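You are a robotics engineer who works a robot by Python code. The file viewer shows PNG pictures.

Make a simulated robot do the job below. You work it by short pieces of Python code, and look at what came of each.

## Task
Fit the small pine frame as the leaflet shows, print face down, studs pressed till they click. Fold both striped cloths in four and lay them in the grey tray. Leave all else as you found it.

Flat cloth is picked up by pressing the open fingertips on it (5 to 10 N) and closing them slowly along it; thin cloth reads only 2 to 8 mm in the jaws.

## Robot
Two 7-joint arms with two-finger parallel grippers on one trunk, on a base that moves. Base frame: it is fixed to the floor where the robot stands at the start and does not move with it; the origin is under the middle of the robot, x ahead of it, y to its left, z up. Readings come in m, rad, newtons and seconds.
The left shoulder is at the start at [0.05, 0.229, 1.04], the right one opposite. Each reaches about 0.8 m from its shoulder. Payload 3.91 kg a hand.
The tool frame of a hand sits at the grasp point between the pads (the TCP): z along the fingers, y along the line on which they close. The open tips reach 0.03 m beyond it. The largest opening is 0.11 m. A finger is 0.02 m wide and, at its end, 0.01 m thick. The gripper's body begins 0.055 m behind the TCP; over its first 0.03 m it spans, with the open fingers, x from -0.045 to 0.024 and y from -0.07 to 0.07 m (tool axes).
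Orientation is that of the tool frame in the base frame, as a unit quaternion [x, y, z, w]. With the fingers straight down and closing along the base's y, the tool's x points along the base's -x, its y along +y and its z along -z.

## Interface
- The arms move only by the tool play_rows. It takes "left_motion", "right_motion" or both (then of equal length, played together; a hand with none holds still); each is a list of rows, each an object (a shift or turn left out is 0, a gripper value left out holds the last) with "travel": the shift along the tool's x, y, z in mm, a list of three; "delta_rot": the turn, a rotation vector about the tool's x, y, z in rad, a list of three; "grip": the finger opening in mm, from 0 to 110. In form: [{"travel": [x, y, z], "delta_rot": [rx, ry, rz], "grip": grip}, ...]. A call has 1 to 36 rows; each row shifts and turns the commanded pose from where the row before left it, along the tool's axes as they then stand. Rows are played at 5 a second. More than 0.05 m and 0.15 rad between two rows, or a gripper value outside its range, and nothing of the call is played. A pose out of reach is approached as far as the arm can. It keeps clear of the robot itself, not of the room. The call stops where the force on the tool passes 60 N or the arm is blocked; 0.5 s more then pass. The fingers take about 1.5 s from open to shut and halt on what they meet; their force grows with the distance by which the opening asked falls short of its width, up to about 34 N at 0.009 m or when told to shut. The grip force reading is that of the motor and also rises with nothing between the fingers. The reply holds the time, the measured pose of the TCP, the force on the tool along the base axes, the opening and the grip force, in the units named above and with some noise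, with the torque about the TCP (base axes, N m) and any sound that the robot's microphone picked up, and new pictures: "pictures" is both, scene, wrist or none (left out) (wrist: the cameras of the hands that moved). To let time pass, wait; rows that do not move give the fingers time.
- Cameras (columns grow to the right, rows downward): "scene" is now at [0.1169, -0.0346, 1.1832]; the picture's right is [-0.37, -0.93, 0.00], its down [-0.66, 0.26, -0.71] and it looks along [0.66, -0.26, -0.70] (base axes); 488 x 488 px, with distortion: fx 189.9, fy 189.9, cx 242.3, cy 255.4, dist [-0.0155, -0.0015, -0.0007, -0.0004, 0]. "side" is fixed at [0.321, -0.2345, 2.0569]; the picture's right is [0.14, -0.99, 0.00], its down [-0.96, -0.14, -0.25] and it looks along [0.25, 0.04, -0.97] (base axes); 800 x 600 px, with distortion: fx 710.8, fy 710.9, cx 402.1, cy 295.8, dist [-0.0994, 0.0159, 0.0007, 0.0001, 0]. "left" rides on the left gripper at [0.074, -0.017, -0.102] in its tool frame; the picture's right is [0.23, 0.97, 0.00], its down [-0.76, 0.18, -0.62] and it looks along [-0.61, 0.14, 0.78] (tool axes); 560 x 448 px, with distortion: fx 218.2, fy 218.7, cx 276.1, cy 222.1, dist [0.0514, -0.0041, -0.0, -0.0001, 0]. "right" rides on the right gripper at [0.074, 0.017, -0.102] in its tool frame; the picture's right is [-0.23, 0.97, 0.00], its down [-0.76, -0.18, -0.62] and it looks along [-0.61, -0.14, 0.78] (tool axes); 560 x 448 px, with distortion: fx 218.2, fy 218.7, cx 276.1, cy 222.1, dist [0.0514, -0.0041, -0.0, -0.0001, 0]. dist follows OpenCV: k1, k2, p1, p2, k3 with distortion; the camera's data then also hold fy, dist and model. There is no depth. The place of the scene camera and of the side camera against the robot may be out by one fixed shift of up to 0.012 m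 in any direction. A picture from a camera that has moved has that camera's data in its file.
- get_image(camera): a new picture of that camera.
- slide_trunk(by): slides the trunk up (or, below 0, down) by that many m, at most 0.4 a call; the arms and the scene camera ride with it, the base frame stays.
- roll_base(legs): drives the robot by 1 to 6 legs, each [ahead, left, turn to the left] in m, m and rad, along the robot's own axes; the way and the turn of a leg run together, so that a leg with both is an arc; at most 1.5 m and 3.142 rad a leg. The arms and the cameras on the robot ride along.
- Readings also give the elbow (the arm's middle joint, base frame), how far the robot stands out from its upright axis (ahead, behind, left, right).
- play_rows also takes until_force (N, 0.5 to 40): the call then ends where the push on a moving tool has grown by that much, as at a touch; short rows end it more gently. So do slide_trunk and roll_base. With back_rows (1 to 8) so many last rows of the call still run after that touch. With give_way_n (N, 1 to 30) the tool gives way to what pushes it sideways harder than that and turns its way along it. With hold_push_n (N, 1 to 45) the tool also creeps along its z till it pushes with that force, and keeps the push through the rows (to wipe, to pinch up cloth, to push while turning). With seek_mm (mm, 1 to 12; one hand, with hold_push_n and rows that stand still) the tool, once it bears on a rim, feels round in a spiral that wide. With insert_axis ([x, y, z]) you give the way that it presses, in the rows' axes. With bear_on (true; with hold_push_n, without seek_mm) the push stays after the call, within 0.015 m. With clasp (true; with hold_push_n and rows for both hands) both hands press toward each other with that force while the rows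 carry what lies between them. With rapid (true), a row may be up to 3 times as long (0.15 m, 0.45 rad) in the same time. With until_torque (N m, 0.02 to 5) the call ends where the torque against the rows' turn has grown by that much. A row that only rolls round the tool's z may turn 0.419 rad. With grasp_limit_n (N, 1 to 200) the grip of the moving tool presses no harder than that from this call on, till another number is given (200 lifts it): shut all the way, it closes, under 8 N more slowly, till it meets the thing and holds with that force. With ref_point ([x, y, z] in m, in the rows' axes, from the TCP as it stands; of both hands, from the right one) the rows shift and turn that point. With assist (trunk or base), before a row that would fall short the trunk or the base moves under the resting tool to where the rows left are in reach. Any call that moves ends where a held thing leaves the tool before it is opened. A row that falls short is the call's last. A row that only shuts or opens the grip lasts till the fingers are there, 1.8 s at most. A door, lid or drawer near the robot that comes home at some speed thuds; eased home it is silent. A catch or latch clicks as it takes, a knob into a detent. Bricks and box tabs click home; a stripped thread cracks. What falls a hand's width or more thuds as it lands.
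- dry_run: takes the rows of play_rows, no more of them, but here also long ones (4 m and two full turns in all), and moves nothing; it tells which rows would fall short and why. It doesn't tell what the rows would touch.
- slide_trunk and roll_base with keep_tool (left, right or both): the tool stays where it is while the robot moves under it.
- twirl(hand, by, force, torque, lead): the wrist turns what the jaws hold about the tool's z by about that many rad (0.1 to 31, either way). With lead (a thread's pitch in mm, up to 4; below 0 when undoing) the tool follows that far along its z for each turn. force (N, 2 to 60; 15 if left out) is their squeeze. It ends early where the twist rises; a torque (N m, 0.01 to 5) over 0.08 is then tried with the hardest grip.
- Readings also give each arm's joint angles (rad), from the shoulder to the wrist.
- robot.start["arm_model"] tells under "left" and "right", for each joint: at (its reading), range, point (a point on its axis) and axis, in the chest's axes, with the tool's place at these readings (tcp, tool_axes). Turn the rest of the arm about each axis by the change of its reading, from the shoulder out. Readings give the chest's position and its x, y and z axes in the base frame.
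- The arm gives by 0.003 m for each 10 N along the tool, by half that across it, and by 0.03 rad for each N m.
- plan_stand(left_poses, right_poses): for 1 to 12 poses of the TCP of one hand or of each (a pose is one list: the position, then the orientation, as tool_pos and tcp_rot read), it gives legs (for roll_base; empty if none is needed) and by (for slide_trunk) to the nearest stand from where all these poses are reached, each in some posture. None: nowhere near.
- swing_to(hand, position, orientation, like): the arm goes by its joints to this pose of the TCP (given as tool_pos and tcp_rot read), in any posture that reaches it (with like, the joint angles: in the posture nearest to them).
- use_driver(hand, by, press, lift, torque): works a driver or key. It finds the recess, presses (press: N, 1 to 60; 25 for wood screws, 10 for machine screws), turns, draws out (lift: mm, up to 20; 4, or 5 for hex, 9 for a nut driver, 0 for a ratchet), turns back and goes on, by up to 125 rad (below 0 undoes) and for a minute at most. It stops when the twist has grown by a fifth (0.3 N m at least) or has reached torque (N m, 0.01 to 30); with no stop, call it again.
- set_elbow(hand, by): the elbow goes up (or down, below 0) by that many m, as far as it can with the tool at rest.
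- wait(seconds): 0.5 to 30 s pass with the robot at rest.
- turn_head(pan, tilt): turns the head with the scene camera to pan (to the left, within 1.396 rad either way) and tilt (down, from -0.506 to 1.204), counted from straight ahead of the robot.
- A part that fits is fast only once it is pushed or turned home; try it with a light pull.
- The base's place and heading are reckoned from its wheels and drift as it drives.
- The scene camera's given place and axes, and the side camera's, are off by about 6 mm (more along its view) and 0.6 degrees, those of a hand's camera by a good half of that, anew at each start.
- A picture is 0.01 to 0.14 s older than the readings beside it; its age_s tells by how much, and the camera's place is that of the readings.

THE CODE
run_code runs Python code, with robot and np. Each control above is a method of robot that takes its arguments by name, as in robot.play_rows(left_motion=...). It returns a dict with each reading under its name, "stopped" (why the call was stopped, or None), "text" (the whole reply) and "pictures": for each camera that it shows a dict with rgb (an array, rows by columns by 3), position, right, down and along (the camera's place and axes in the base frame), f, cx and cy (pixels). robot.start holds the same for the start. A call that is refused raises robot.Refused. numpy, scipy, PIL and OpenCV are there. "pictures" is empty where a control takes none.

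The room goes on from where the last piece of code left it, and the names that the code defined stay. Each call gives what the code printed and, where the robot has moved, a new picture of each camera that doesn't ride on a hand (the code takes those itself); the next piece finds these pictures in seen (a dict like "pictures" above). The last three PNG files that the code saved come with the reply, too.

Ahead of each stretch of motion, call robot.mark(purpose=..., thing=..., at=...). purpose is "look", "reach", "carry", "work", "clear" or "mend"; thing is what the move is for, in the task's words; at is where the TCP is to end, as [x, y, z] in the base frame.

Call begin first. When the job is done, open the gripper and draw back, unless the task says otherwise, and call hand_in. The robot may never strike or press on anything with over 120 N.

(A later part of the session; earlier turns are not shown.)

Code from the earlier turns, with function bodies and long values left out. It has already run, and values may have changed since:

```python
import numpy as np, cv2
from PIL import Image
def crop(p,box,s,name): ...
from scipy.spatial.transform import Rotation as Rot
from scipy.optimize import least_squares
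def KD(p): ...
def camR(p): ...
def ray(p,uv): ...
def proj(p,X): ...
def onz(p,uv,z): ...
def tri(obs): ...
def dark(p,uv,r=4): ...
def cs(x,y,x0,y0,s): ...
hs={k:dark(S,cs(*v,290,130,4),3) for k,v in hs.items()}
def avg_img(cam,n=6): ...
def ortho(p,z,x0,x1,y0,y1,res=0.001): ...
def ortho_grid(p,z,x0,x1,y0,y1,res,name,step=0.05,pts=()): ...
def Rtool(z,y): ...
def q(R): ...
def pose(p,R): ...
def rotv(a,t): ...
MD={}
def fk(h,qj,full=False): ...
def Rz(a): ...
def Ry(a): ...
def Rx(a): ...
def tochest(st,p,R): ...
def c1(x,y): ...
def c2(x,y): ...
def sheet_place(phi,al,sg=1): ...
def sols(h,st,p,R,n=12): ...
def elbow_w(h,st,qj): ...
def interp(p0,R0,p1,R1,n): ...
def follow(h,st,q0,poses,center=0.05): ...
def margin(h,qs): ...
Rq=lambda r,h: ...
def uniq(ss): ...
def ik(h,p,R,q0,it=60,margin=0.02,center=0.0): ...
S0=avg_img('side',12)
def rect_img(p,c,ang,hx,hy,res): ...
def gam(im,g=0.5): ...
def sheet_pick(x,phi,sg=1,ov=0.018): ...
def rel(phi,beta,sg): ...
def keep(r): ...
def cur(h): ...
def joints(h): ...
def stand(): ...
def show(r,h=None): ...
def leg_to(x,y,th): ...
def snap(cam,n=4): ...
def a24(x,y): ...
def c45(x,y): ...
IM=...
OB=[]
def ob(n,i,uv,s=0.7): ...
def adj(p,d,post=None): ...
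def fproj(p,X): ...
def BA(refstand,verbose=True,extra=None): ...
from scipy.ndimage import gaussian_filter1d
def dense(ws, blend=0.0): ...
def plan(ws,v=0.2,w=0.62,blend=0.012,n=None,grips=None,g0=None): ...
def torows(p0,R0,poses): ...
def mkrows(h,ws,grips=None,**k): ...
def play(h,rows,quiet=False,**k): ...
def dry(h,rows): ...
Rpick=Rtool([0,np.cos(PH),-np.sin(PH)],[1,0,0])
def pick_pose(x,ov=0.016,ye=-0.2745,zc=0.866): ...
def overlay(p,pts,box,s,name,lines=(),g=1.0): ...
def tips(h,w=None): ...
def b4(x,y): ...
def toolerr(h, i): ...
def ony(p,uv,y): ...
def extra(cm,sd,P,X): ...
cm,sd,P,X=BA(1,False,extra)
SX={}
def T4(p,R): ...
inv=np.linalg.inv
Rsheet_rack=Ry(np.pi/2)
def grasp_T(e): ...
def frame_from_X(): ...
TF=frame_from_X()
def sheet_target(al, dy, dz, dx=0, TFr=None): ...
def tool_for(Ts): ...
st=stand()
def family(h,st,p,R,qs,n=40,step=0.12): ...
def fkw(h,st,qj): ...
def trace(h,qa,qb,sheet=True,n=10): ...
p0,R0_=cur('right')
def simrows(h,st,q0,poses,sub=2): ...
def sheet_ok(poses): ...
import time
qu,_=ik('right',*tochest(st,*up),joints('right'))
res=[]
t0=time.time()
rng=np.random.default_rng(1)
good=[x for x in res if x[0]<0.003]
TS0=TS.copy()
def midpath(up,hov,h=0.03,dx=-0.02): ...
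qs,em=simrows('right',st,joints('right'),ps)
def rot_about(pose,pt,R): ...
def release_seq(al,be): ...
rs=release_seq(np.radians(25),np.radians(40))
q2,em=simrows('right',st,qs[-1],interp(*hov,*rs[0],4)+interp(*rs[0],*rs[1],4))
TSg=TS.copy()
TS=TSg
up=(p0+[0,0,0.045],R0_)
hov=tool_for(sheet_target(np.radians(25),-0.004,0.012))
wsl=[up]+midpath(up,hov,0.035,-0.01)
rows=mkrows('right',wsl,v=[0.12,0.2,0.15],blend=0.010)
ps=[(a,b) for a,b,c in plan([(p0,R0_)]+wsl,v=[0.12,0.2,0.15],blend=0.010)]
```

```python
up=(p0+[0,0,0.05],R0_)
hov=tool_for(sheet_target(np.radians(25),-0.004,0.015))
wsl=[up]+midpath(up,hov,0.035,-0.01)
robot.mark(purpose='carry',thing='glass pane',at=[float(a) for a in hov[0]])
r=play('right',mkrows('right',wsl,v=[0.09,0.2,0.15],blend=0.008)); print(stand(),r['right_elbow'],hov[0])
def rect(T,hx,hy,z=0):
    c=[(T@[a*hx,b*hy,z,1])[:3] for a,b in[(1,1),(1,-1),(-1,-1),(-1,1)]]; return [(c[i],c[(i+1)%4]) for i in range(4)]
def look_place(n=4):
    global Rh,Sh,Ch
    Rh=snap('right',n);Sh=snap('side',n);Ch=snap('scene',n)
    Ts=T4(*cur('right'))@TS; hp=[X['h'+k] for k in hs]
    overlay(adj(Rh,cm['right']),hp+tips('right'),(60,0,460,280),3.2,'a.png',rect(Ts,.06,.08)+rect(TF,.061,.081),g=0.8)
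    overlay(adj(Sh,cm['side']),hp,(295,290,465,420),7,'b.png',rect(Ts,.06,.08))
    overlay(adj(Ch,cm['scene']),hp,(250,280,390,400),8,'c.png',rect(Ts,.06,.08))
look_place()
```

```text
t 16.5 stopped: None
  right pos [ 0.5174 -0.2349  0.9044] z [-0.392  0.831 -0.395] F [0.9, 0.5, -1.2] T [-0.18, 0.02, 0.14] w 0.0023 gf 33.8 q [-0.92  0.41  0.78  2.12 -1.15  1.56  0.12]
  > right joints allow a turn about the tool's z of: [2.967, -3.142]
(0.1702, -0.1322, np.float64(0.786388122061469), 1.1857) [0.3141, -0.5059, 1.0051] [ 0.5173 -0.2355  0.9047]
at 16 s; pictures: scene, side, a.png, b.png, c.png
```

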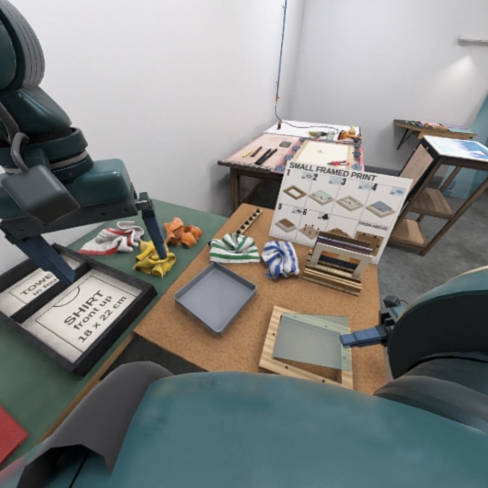

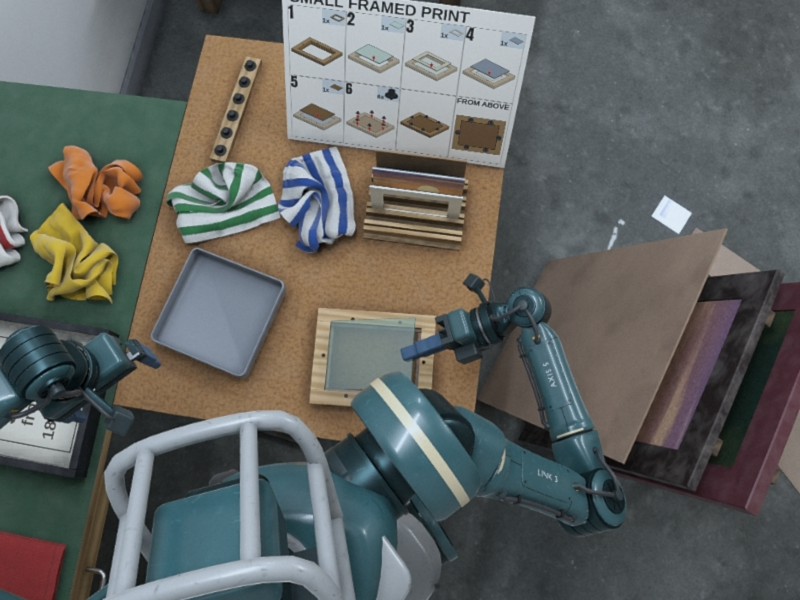

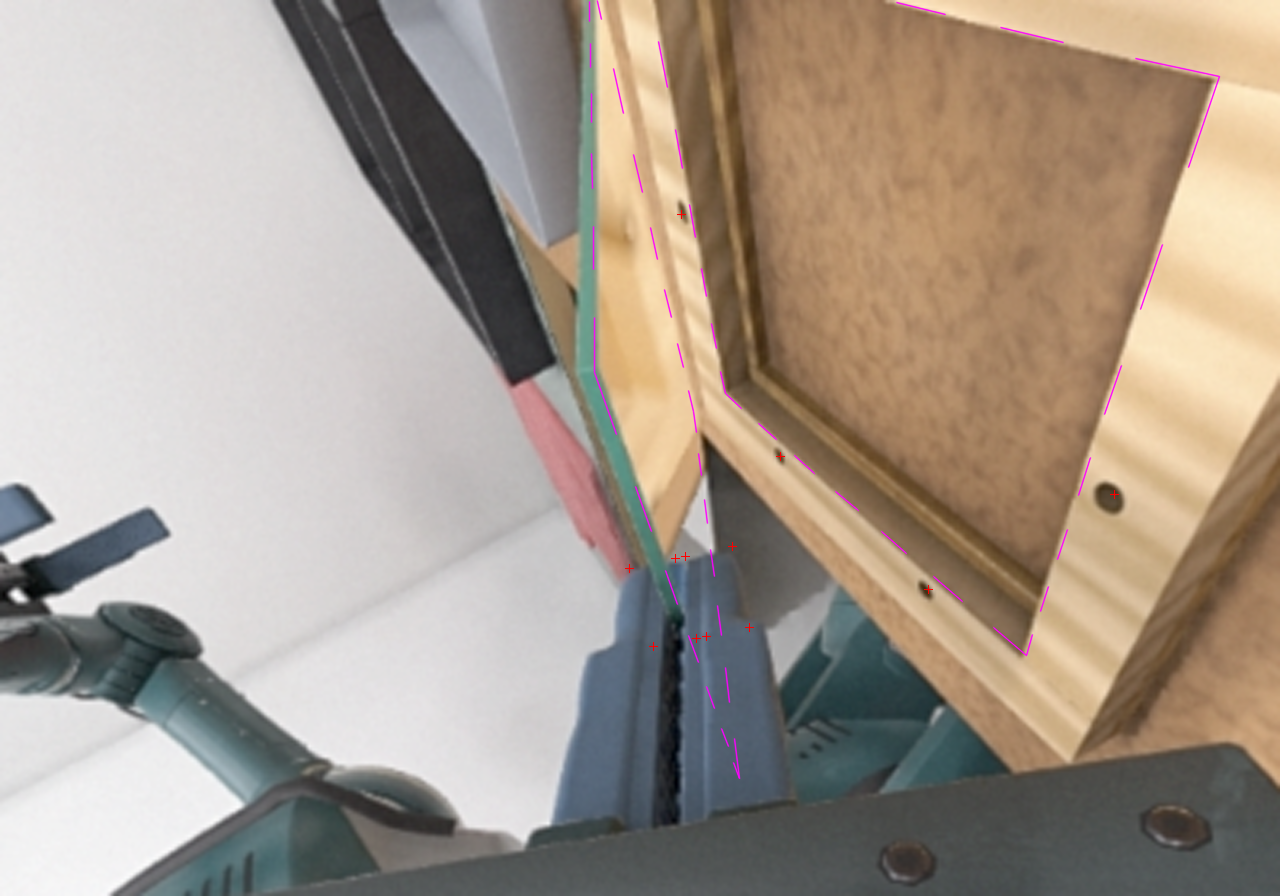

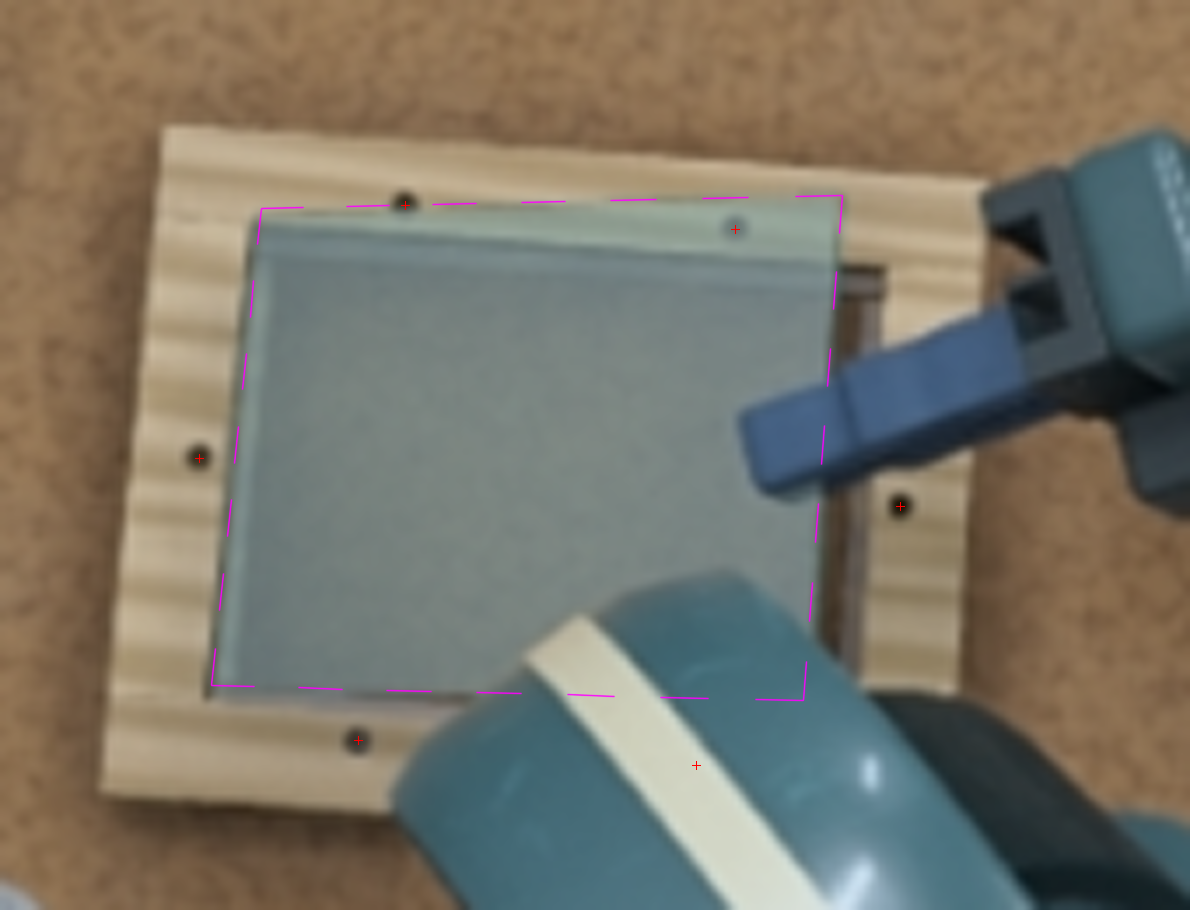

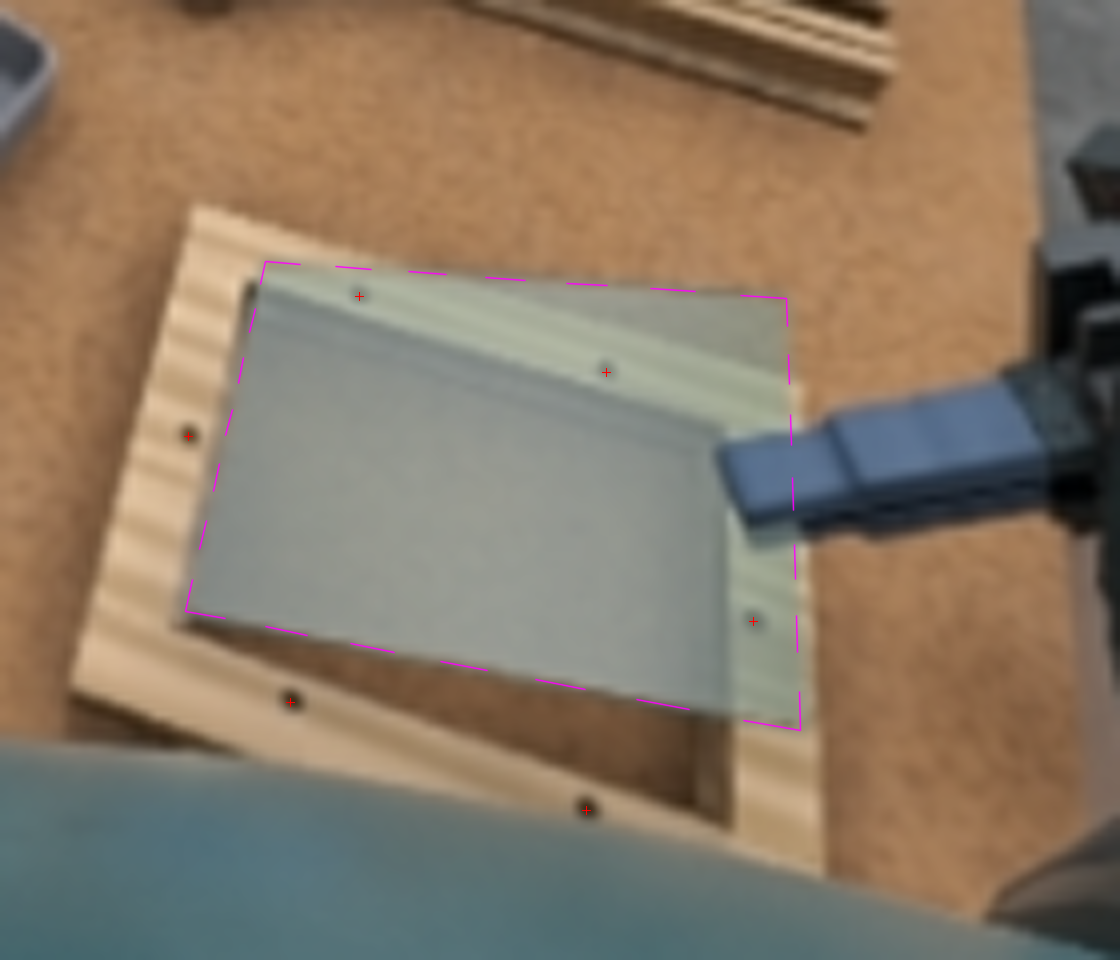

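```python
from scipy.ndimage import map_coordinates
def profile(p,T,edge,rng_,half=(0.06,0.08),z=0,ch=(-1,0,1),span=0.007):
    # edge: 'f','n','l','r'; returns offsets (outward, mm) and the mean profile
    off=np.arange(-span,span,0.0001); t=np.linspace(*rng_,40); O,Tt=np.meshgrid(off,t,indexing='ij')
    if edge=='f': x,y=half[0]+O,Tt
    if edge=='n': x,y=-half[0]-O,Tt
    if edge=='l': x,y=Tt,half[1]+O
    if edge=='r': x,y=Tt,-half[1]-O
    Pw=(T@np.stack([x.ravel(),y.ravel(),np.full(x.size,z),np.ones(x.size)]))[:3].T
    uv=fproj(p,Pw); g=p['rgb'].astype(float)@np.array(ch,float)
    return off*1000,map_coordinates(g,[uv[:,1],uv[:,0]],order=3).reshape(x.shape).mean(1)
def edge_at(p,T,edge,rng_,sign=0,win=3.5,**k):
    o,v=profile(p,T,edge,rng_,**k); d=gaussian_filter1d(v,4,order=1); d=np.abs(d) if sign==0 else d*sign
    m=np.abs(o)<win; i=np.argmax(np.where(m,d,-1e9)); return round(float(o[i]),2),round(float(d[i]*10),1)
Sa,Ca,Ra=adj(Sh,cm['side']),adj(Ch,cm['scene']),adj(Rh,cm['right'])
Ts=T4(*cur('right'))@TS
print('side f',[edge_at(Sa,Ts,'f',r_,-1) for r_ in[(0.05,0.075),(0.0,0.03),(-0.03,0),(-0.075,-0.04)]])
print('side n',[edge_at(Sa,Ts,'n',r_,-1) for r_ in[(0.05,0.075),(0.02,0.05)]])
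print('side r',[edge_at(Sa,Ts,'r',r_,-1) for r_ in[(0.045,0.058),(0.02,0.035),(-0.04,-0.015)]])
print('side l',[edge_at(Sa,Ts,'l',r_,-1) for r_ in[(0.02,0.05),(-0.05,-0.02)]])
print('scene f',[edge_at(Ca,Ts,'f',r_,-1) for r_ in[(0.05,0.075),(-0.03,0),(-0.075,-0.04)]])
print('scene n',[edge_at(Ca,Ts,'n',r_,-1) for r_ in[(0.03,0.06),(0,0.03),(-0.05,-0.01)]])
print('scene r',[edge_at(Ca,Ts,'r',r_,-1) for r_ in[(0.04,0.058),(-0.055,-0.015)]])
print('scene l',[edge_at(Ca,Ts,'l',r_,-1) for r_ in[(0.02,0.05),(-0.05,-0.02)]])
g3=(1,1,1)
S0a=adj(S0,cm['side'])
print('rebate in side',[(e,edge_at(S0a,TF,e,r_,1,half=(.061,.081),ch=g3)) for e,r_ in[('f',(-.07,.07)),('n',(-.07,.07)),('l',(-.05,.05)),('r',(-.05,.05))]])
print('rebate in hand',[(e,edge_at(Ra,TF,e,r_,1,half=(.061,.081),ch=g3)) for e,r_ in[('f',(-.07,-.03)),('n',(-.07,0)),('n',(0,.07)),('l',(-.05,.02)),('r',(-.05,0)),('r',(0,.05))]])
# glass corner in hand camera
pt,Rt=cur('right')
for uv in [(587,372)]:
    o,d=ray(Ra,cs(*uv,60,0,3.2)); Ti=inv(Ts); o=(Ti@np.r_[o,1])[:3]; d=Ti[:3,:3]@d; print(o,d,o+d*(0.06-o[0])/d[0],o+d*(-0.08-o[1])/d[1])
IM['R5']=(Rh,'right',1)
def h32(x,y): return cs(x,y,60,0,3.2)
for k,v,rr in [('r',(1109,497),7),('nr',(925,590),3),('nl',(780,455),3),('l',(683,211),3)]: ob('h'+k,'R5',dark(Rh,h32(*v),rr),.4); print(k,dark(Rh,h32(*v),rr)-fproj(Ra,X['h'+k])[0])
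```

```text
side f [(-1.0, 9.9), (-0.5, 9.4), (0.0, 9.8), (0.2, 10.4)]
side n [(3.4, 7.5), (3.4, 3.9)]
side r [(0.7, 9.7), (0.7, 7.6), (2.1, 7.9)]
side l [(2.0, 9.3), (0.7, 9.3)]
scene f [(0.3, 5.4), (1.8, 7.7), (1.7, 8.0)]
scene n [(1.4, 7.7), (1.2, 8.5), (0.4, 8.8)]
scene r [(0.3, 9.7), (1.7, 9.4)]
scene l [(2.9, 6.9), (2.2, 6.5)]
rebate in side [('f', (0.0, 125.7)), ('n', (-3.5, 39.5)), ('l', (0.4, 65.3)), ('r', (0.0, 53.7))]
rebate in hand [('f', (-0.2, 276.7)), ('n', (1.8, 78.6)), ('n', (0.2, 73.8)), ('l', (-1.0, 90.3)), ('r', (-0.9, 179.3)), ('r', (-0.6, 255.4))]
[ 0.1106 -0.1652 -0.0169] [-0.5011  0.847   0.1774] [ 0.06   -0.0796  0.001 ] [ 0.0602 -0.08    0.0009]
r [-1.8059  1.061 ]
nr [-0.8871  0.3978]
nl [ 0.0262 -0.4241]
l [ 0.8646 -1.2005]
at 16 s; pictures: none, as the robot has not moved
```

```python
def pnp_tool(h,im,pts,uvs,sig=0.4):
    a=adj(im,cm[h]); sg=np.r_[[.004]*3,[.006]*3]
    f=lambda v: np.r_[v,((fproj(adj(a,v*sg),np.array(pts))-np.array(uvs))/sig).ravel()]
    s=least_squares(f,np.zeros(6)); b=adj(a,s.x*sg); M=camR(b)@camR(a).T; p,R=im['tool']
    return b,T4(b['position']+M@(p-a['position']),M@R),s.fun[6:]*sig
o5=[o for o in OB if o[1]=='R5']
b,Tt,rs_=pnp_tool('right',Rh,[X[o[0]] for o in o5],[o[2] for o in o5]); print(rs_.round(2))
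print('true sheet in frame',inv(TF)@Tt@TS@T4([0,0.08,-0.0013],np.eye(3)))
print('told sheet in frame',inv(TF)@Ts@T4([0,0.08,-0.0013],np.eye(3)))
def inframe(p,uv,ax,val,T=None):
    o,d=ray(p,uv); Ti=inv(TF if T is None else T); o=(Ti@np.r_[o,1])[:3]; d=Ti[:3,:3]@d; return o+d*(val-o[ax])/d[ax]
for uv in [(750,374),(900,500)]: print('wall foot',inframe(b,h32(*uv),0,-0.0612))
for uv in [(725,392),(1025,652),(1216,76),(1072,760),(703,430)]: print('top',inframe(b,h32(*uv),2,0))
crop(gam(Rh['rgb'],.6),(260,70,340,150),12,'a.png')
```

```text
[ 0.14  0.02  0.04 -0.28 -0.05 -0.04 -0.23  0.27]
true sheet in frame [[ 1.      0.0038 -0.0012  0.0009]
 [-0.003   0.9103  0.4138  0.0763]
 [ 0.0027 -0.4138  0.9103  0.0156]
 [ 0.      0.      0.      1.    ]]
told sheet in frame [[ 1.      0.0068  0.0032  0.0013]
 [-0.0076  0.9058  0.4235  0.0767]
 [-0.     -0.4235  0.9059  0.0148]
 [ 0.      0.      0.      1.    ]]
wall foot [-0.0612  0.0831 -0.0128]
wall foot [-0.0612 -0.0118 -0.0131]
top [-0.0617  0.0815 -0.    ]
top [-0.0581 -0.0816  0.    ]
top [ 0.0616 -0.081   0.    ]
top [-0.0832 -0.1056  0.    ]
top [-0.0979  0.1145  0.    ]
at 16 s; pictures: a.png
```

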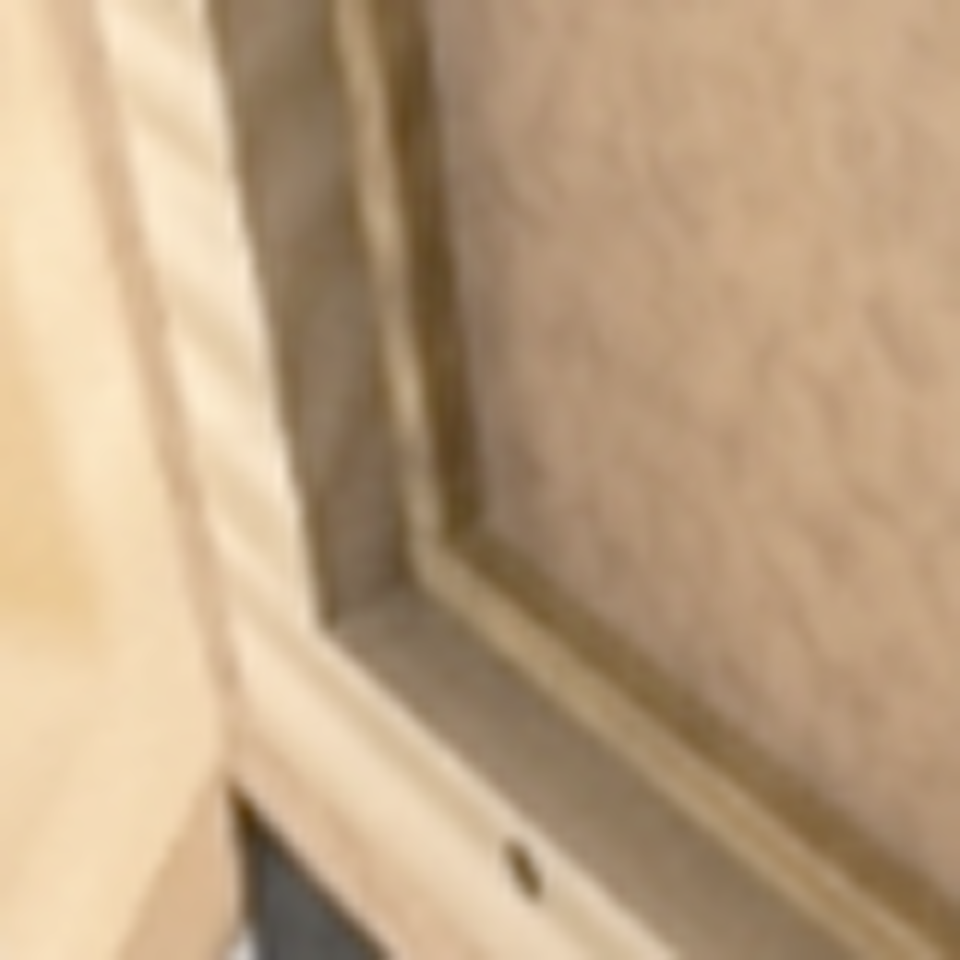

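```python
def delta_to(h,Tnow,Twant):
    T=Twant@inv(Tnow)@T4(*cur(h)); return T[:3,3],T[:3,:3]
Tnow=Tt@TS; al=np.radians(24.5)
w1=delta_to('right',Tnow,sheet_target(al,-0.003,0.004)); w2=delta_to('right',Tnow,sheet_target(al,-0.002,-0.012))
robot.mark(purpose='carry',thing='glass pane',at=[float(a) for a in w2[0]])
Terr=Tt@inv(T4(*cur('right')))
r=play('right',mkrows('right',[w1,w2],v=0.025,blend=0.003),until_force=3)
print(w2[0])
look_place(3)
print(inv(TF)@Terr@T4(*cur('right'))@TS@T4([0,0.08,-0.0013],np.eye(3)))
```

```text
t 18.4 stopped: None
  right pos [ 0.5169 -0.233   0.8767] z [-0.393  0.831 -0.394] F [1.1, 0.3, -1.2] T [-0.16, 0.03, 0.16] w 0.0023 gf 33.2 q [-0.89  0.4   0.72  2.06 -1.2   1.54  0.05]
  > right joints allow a turn about the tool's z of: [3.142, -3.142]
[ 0.517  -0.233   0.8771]
[[ 1.      0.0024 -0.0027  0.0004]
 [-0.0011  0.9109  0.4126  0.0786]
 [ 0.0035 -0.4126  0.9109 -0.0118]
 [ 0.      0.      0.      1.    ]]
at 18 s; pictures: scene, side, a.png, b.png, c.png
```

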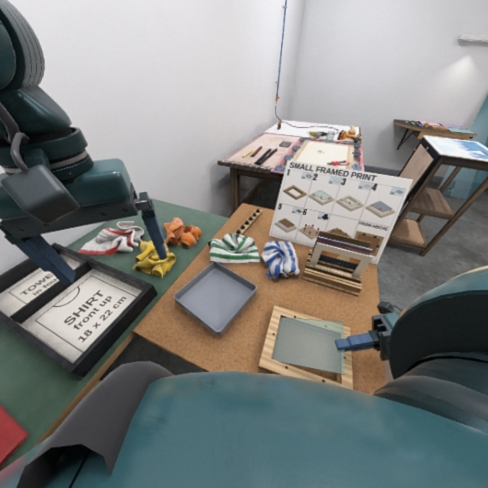

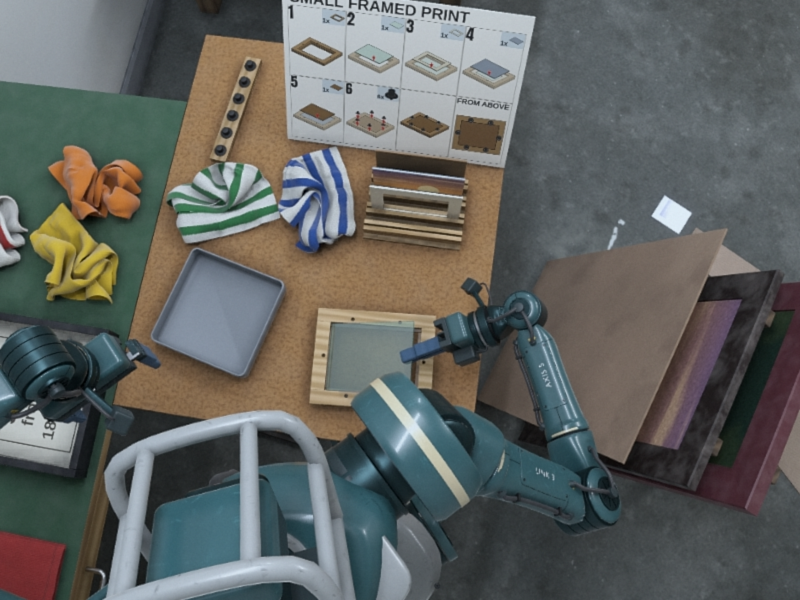

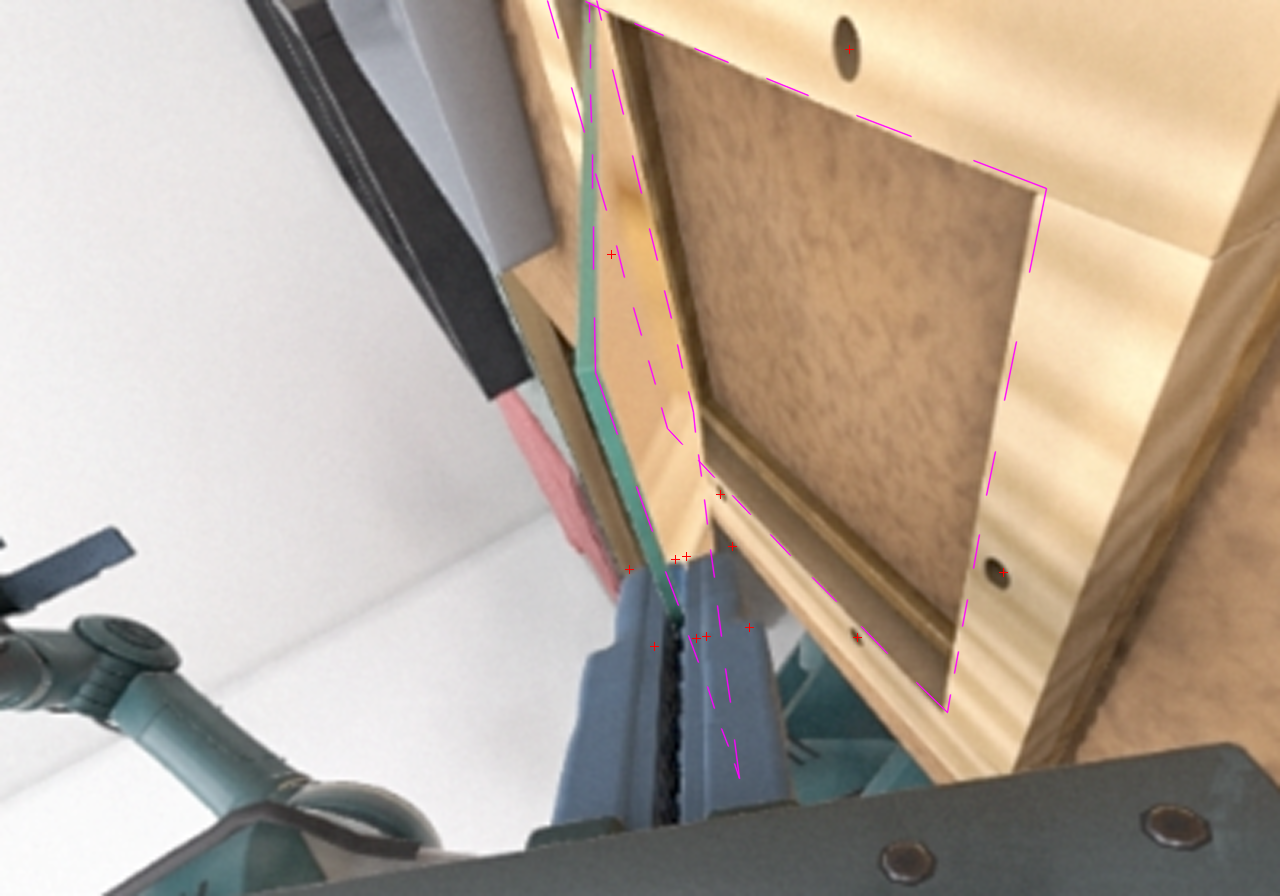

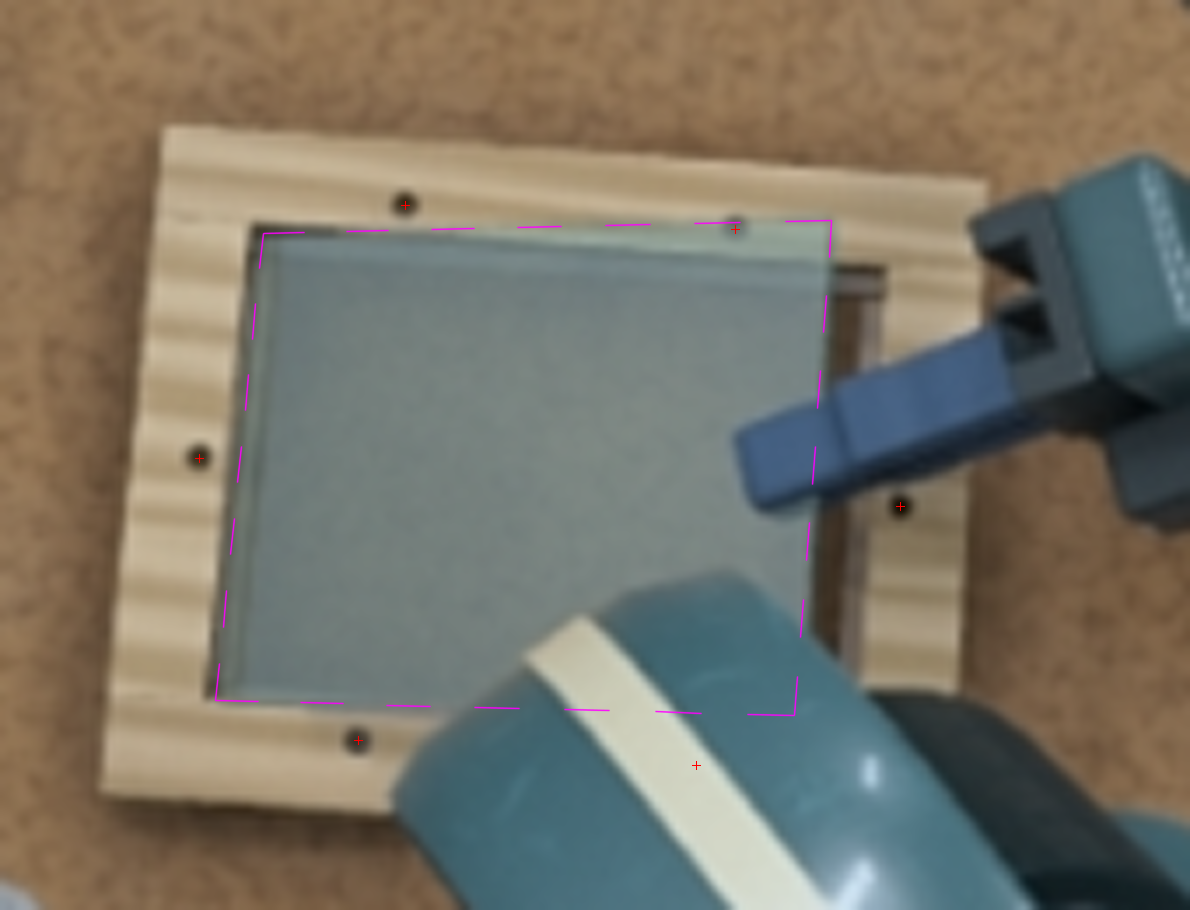

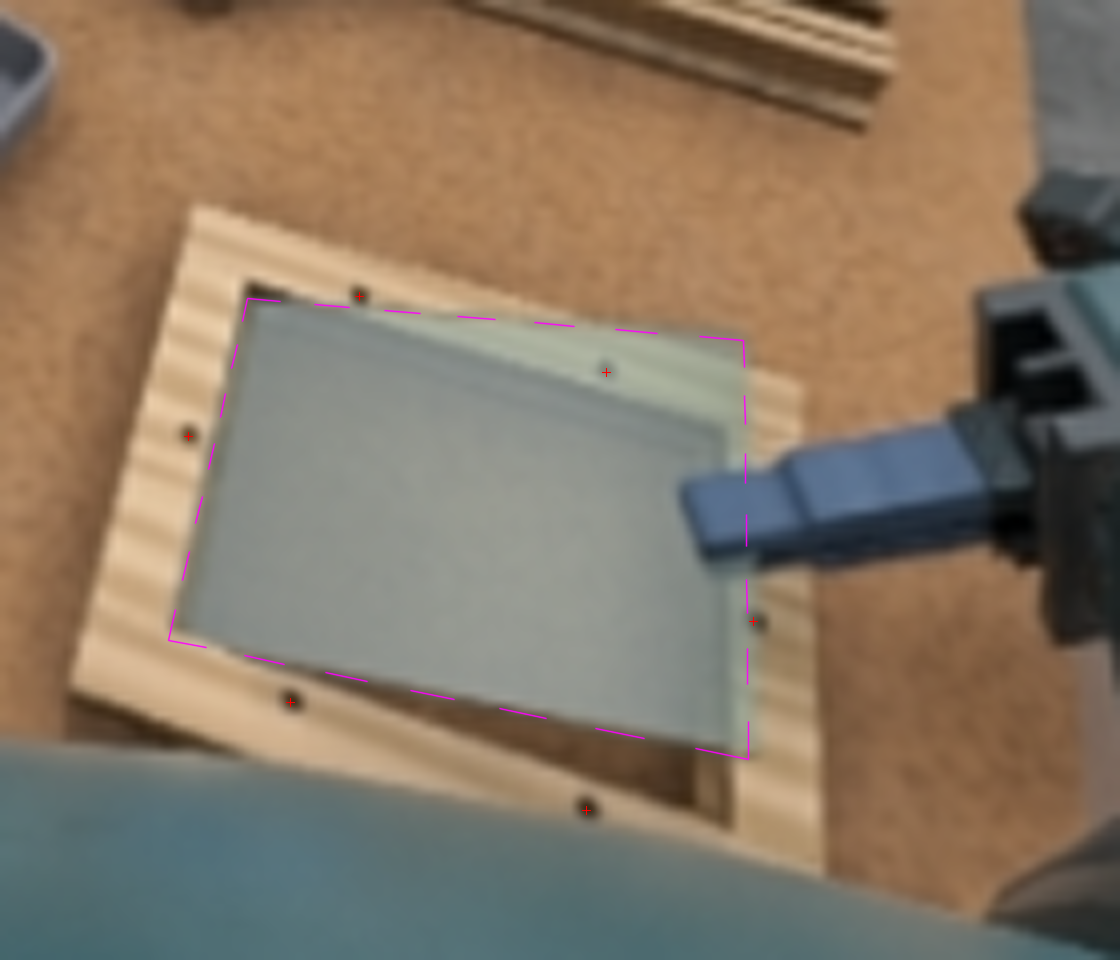

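```python
def release_path(Terr,zl,be=np.radians(45),w=0.030,zc=0.0105,bias=0.002,ov=0.0203,out=0.034):
    Tn=inv(TF)@Terr@T4(*cur('right'))
    ct=(TS@[0,-0.08,-w/2,1])[:3]
    c0=(Tn@np.r_[ct,1])[:3]; n0=(Tn@TS)[:3,2]; b0=np.arctan2(n0[1],n0[2])
    a0=np.arcsin((c0[2]-zl)/0.16); a1=np.arcsin((zc+ov*np.sin(be)-zl)/0.16)
    y00=c0[1]+0.16*np.cos(a0); ws=[]
    def mk(c,b):
        R=Rx(-(b-b0))@Tn[:3,:3]; T=inv(Terr)@TF@T4(c-R@ct,R); return T[:3,3],T[:3,:3]
    for t in (0.33,0.66,1.0):
        a=a0+(a1-a0)*t; c=np.array([c0[0],y00+(0.0805+bias-y00)*t-0.16*np.cos(a),zl+0.16*np.sin(a)])
        ws.append(mk(c,b0+(be-b0)*t))
    ws.append(mk(c+[0,-out,0],be))
    print('a0 %.1f a1 %.1f y00 %.4f'%(np.degrees(a0),np.degrees(a1),y00),c0,c)
    return ws
ws=release_path(Terr,-0.0127)
rows=mkrows('right',ws,v=[0.04,0.04,0.04,0.025],w=0.4,blend=0.002)
dry('right',rows)
robot.mark(purpose='work',thing='glass pane into the frame',at=[float(a) for a in ws[-1][0]])
r=play('right',[{'grip':30}]+rows)
def look_frame(n=4):
    global Rh,Sh,Ch
    Rh=snap('right',n);Sh=snap('side',n);Ch=snap('scene',n)
    crop(gam(Rh['rgb'],.8),(60,0,460,280),3,'a.png')
    A=cv2.resize(Sh['rgb'][290:420,295:465],None,fx=5,fy=5,interpolation=cv2.INTER_CUBIC);B=cv2.resize(Ch['rgb'][270:400,245:385],None,fx=5,fy=5,interpolation=cv2.INTER_CUBIC)
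    Image.fromarray(np.hstack([A,B])).save('b.png')
look_frame()
```

```text
a0 19.9 a1 13.6 y00 0.0777 [ 0.     -0.0728  0.0417] [ 0.     -0.073   0.0249]
13 rows: every row is in reach
t 22.1 stopped: None
  right pos [ 0.5192 -0.2607  0.8608] z [-0.383  0.634 -0.671] F [0.6, 0.3, -0.4] T [0.01, 0.07, 0.08] w 0.0303 gf 0.0 q [-0.95  0.46  0.77  2.16 -1.46  1.56  0.28]
  > right joints allow a turn about the tool's z of: [2.793, -3.142]
at 22 s; pictures: scene, side, a.png, b.png
```

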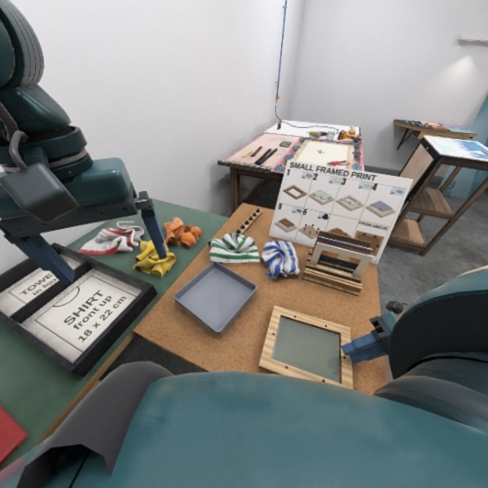

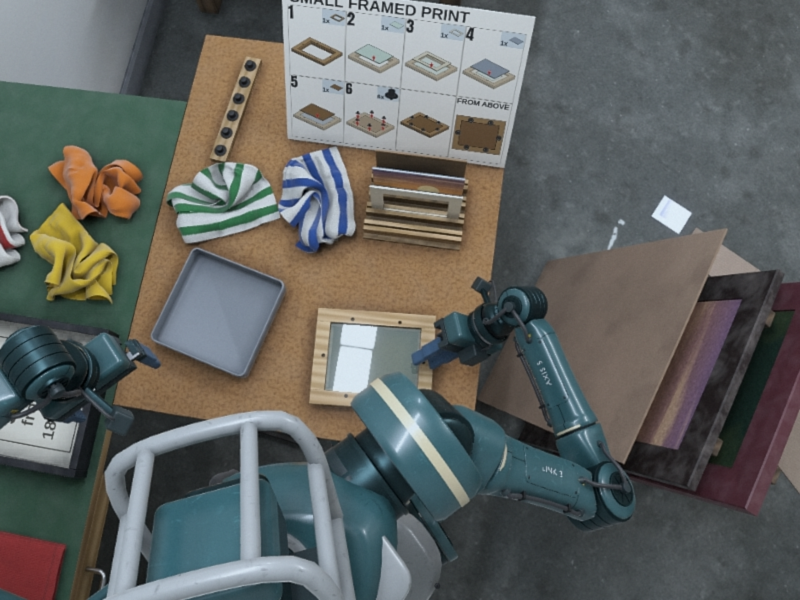

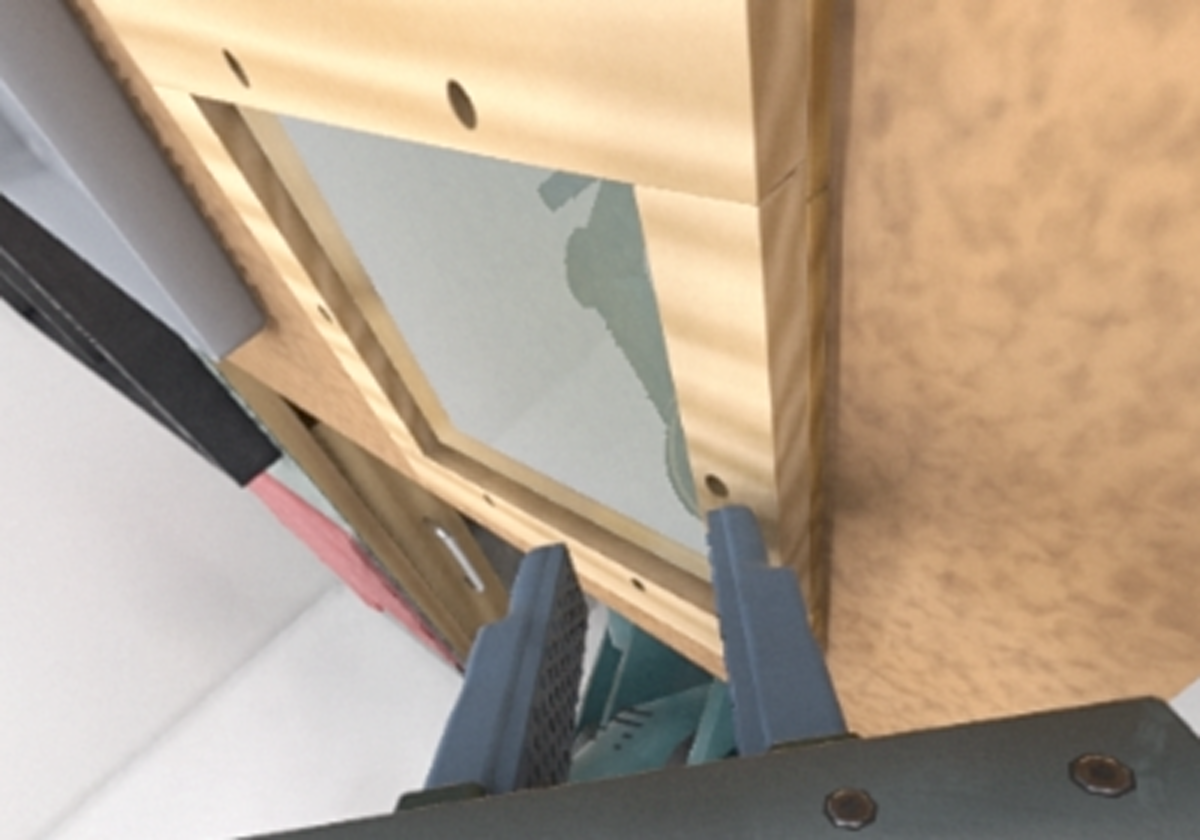

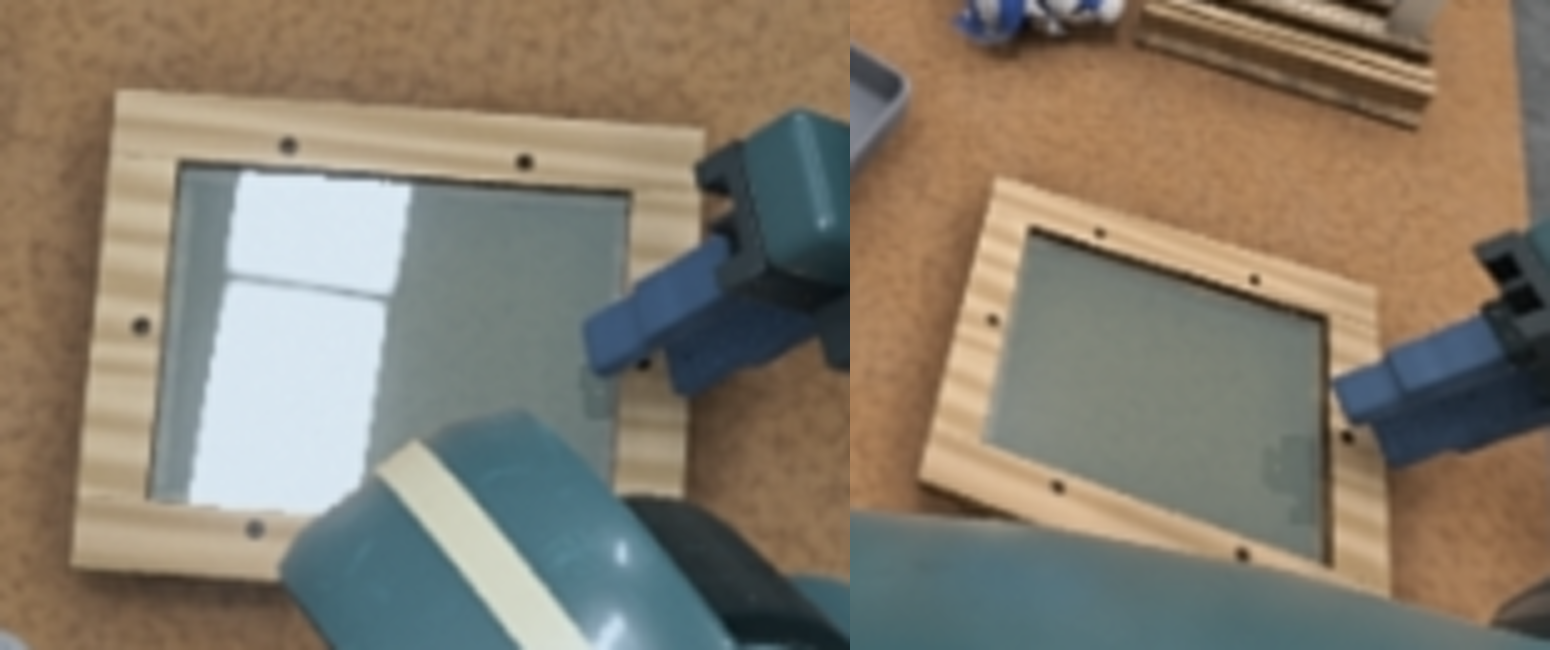

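```python
def setphi(phi):
    global Rpick; ph=np.radians(phi); Rpick=Rtool([0,np.cos(ph),-np.sin(ph)],[-1,0,0])
def pickp(e,ov=0.018): return np.array(e)+(ov-0.03)*Rpick[:,2],Rpick
def longrows(h,ws):
    p0,R0=cur(h); return torows(p0,R0,[(p,R,None) for p,R in ws])
def cycle(n,zl):
    global TS
    e=SX[n];pk=pickp(e);pre=(pk[0]-0.045*Rpick[:,2],Rpick)
    TS=inv(T4(*pk))@T4([e[0],e[1]+.08,e[2]],Rsheet_rack)
    p0,R0=cur('right'); m=interp(p0,R0,*pre,3)[0]; m=(np.array([m[0][0],-0.315,0.895]),m[1])
    up=(pk[0]+[0,0,0.05],Rpick); hov=tool_for(sheet_target(np.radians(25),-0.004,0.012))
    Tl=sheet_target(np.radians(25),-0.002,zl); a=tool_for(Tl); ee=(Tl@[0,-0.08,0,1])[:3]
    b=rot_about(a,ee,rotv(TF[:3,0],-np.radians(20))); e2=(TF@[0,-0.063,0.035,1])[:3]; b=(b[0]+e2-ee,b[1])
    return [m,pre],[pk,up]+midpath(up,hov,0.035,-0.01)+[a,b,(b[0]+[0,-0.03,0],b[1])]
for phi in (10,0):
    setphi(phi); A,B=cycle('mat',-0.01); print(phi,robot.dry_run(right_motion=longrows('right',A+B))['text'])
setphi(10); A,B=cycle('print',-0.007); print(robot.dry_run(right_motion=longrows('right',A+B))['text'])
A,B=cycle('back',-0.004); print(robot.dry_run(right_motion=longrows('right',A+B))['text'])
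```

```text
10 every row is in reach
0 every row is in reach
every row is in reach
every row is in reach
at 22 s; pictures: scene, side
```

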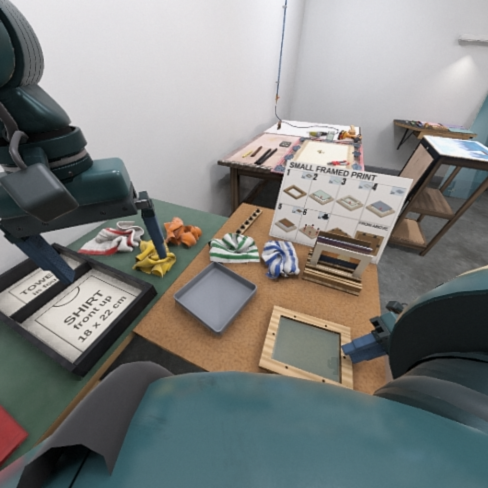

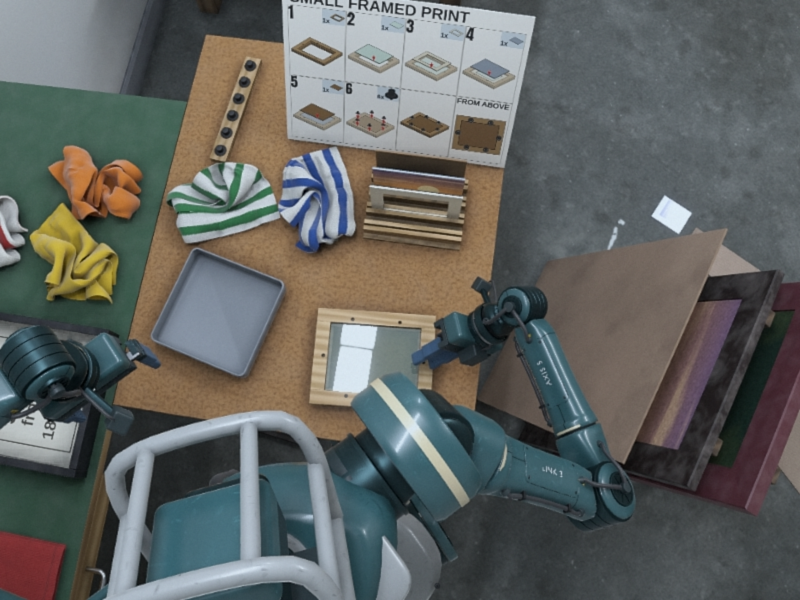

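```python
setphi(10)
def approach(n):
    A,B=cycle(n,-0.01)
    robot.mark(purpose='reach',thing={'mat':'mat','print':'print','back':'backing board'}[n],at=[float(a) for a in B[0][0]])
    r=play('right',mkrows('right',A,grips=[26,26],blend=0.02)); print(stand())
    global Rh; Rh=snap('right',3)
    e=SX[n]; Tsr=T4([e[0],e[1]+.08,e[2]],Rsheet_rack)
    overlay(adj(Rh,cm['right']),tips('right'),(130,0,430,290),4,'a.png',rect(Tsr,.06,.08),g=0.8)
approach('mat')
```

```text
t 25.5 stopped: None
  right pos [ 0.7789 -0.3298  0.8727] z [ 0.001  0.985 -0.171] F [1.1, 0.5, -0.2] T [0.02, 0.02, 0.16] w 0.0273 gf 0.0 q [-0.42  0.88  0.58  0.96 -0.74  1.6   1.26]
  > right joints allow a turn about the tool's z of: [2.094, -4.363]
(0.1703, -0.1323, np.float64(0.786388122061469), 1.1853)
at 25 s; pictures: scene, side, a.png
```

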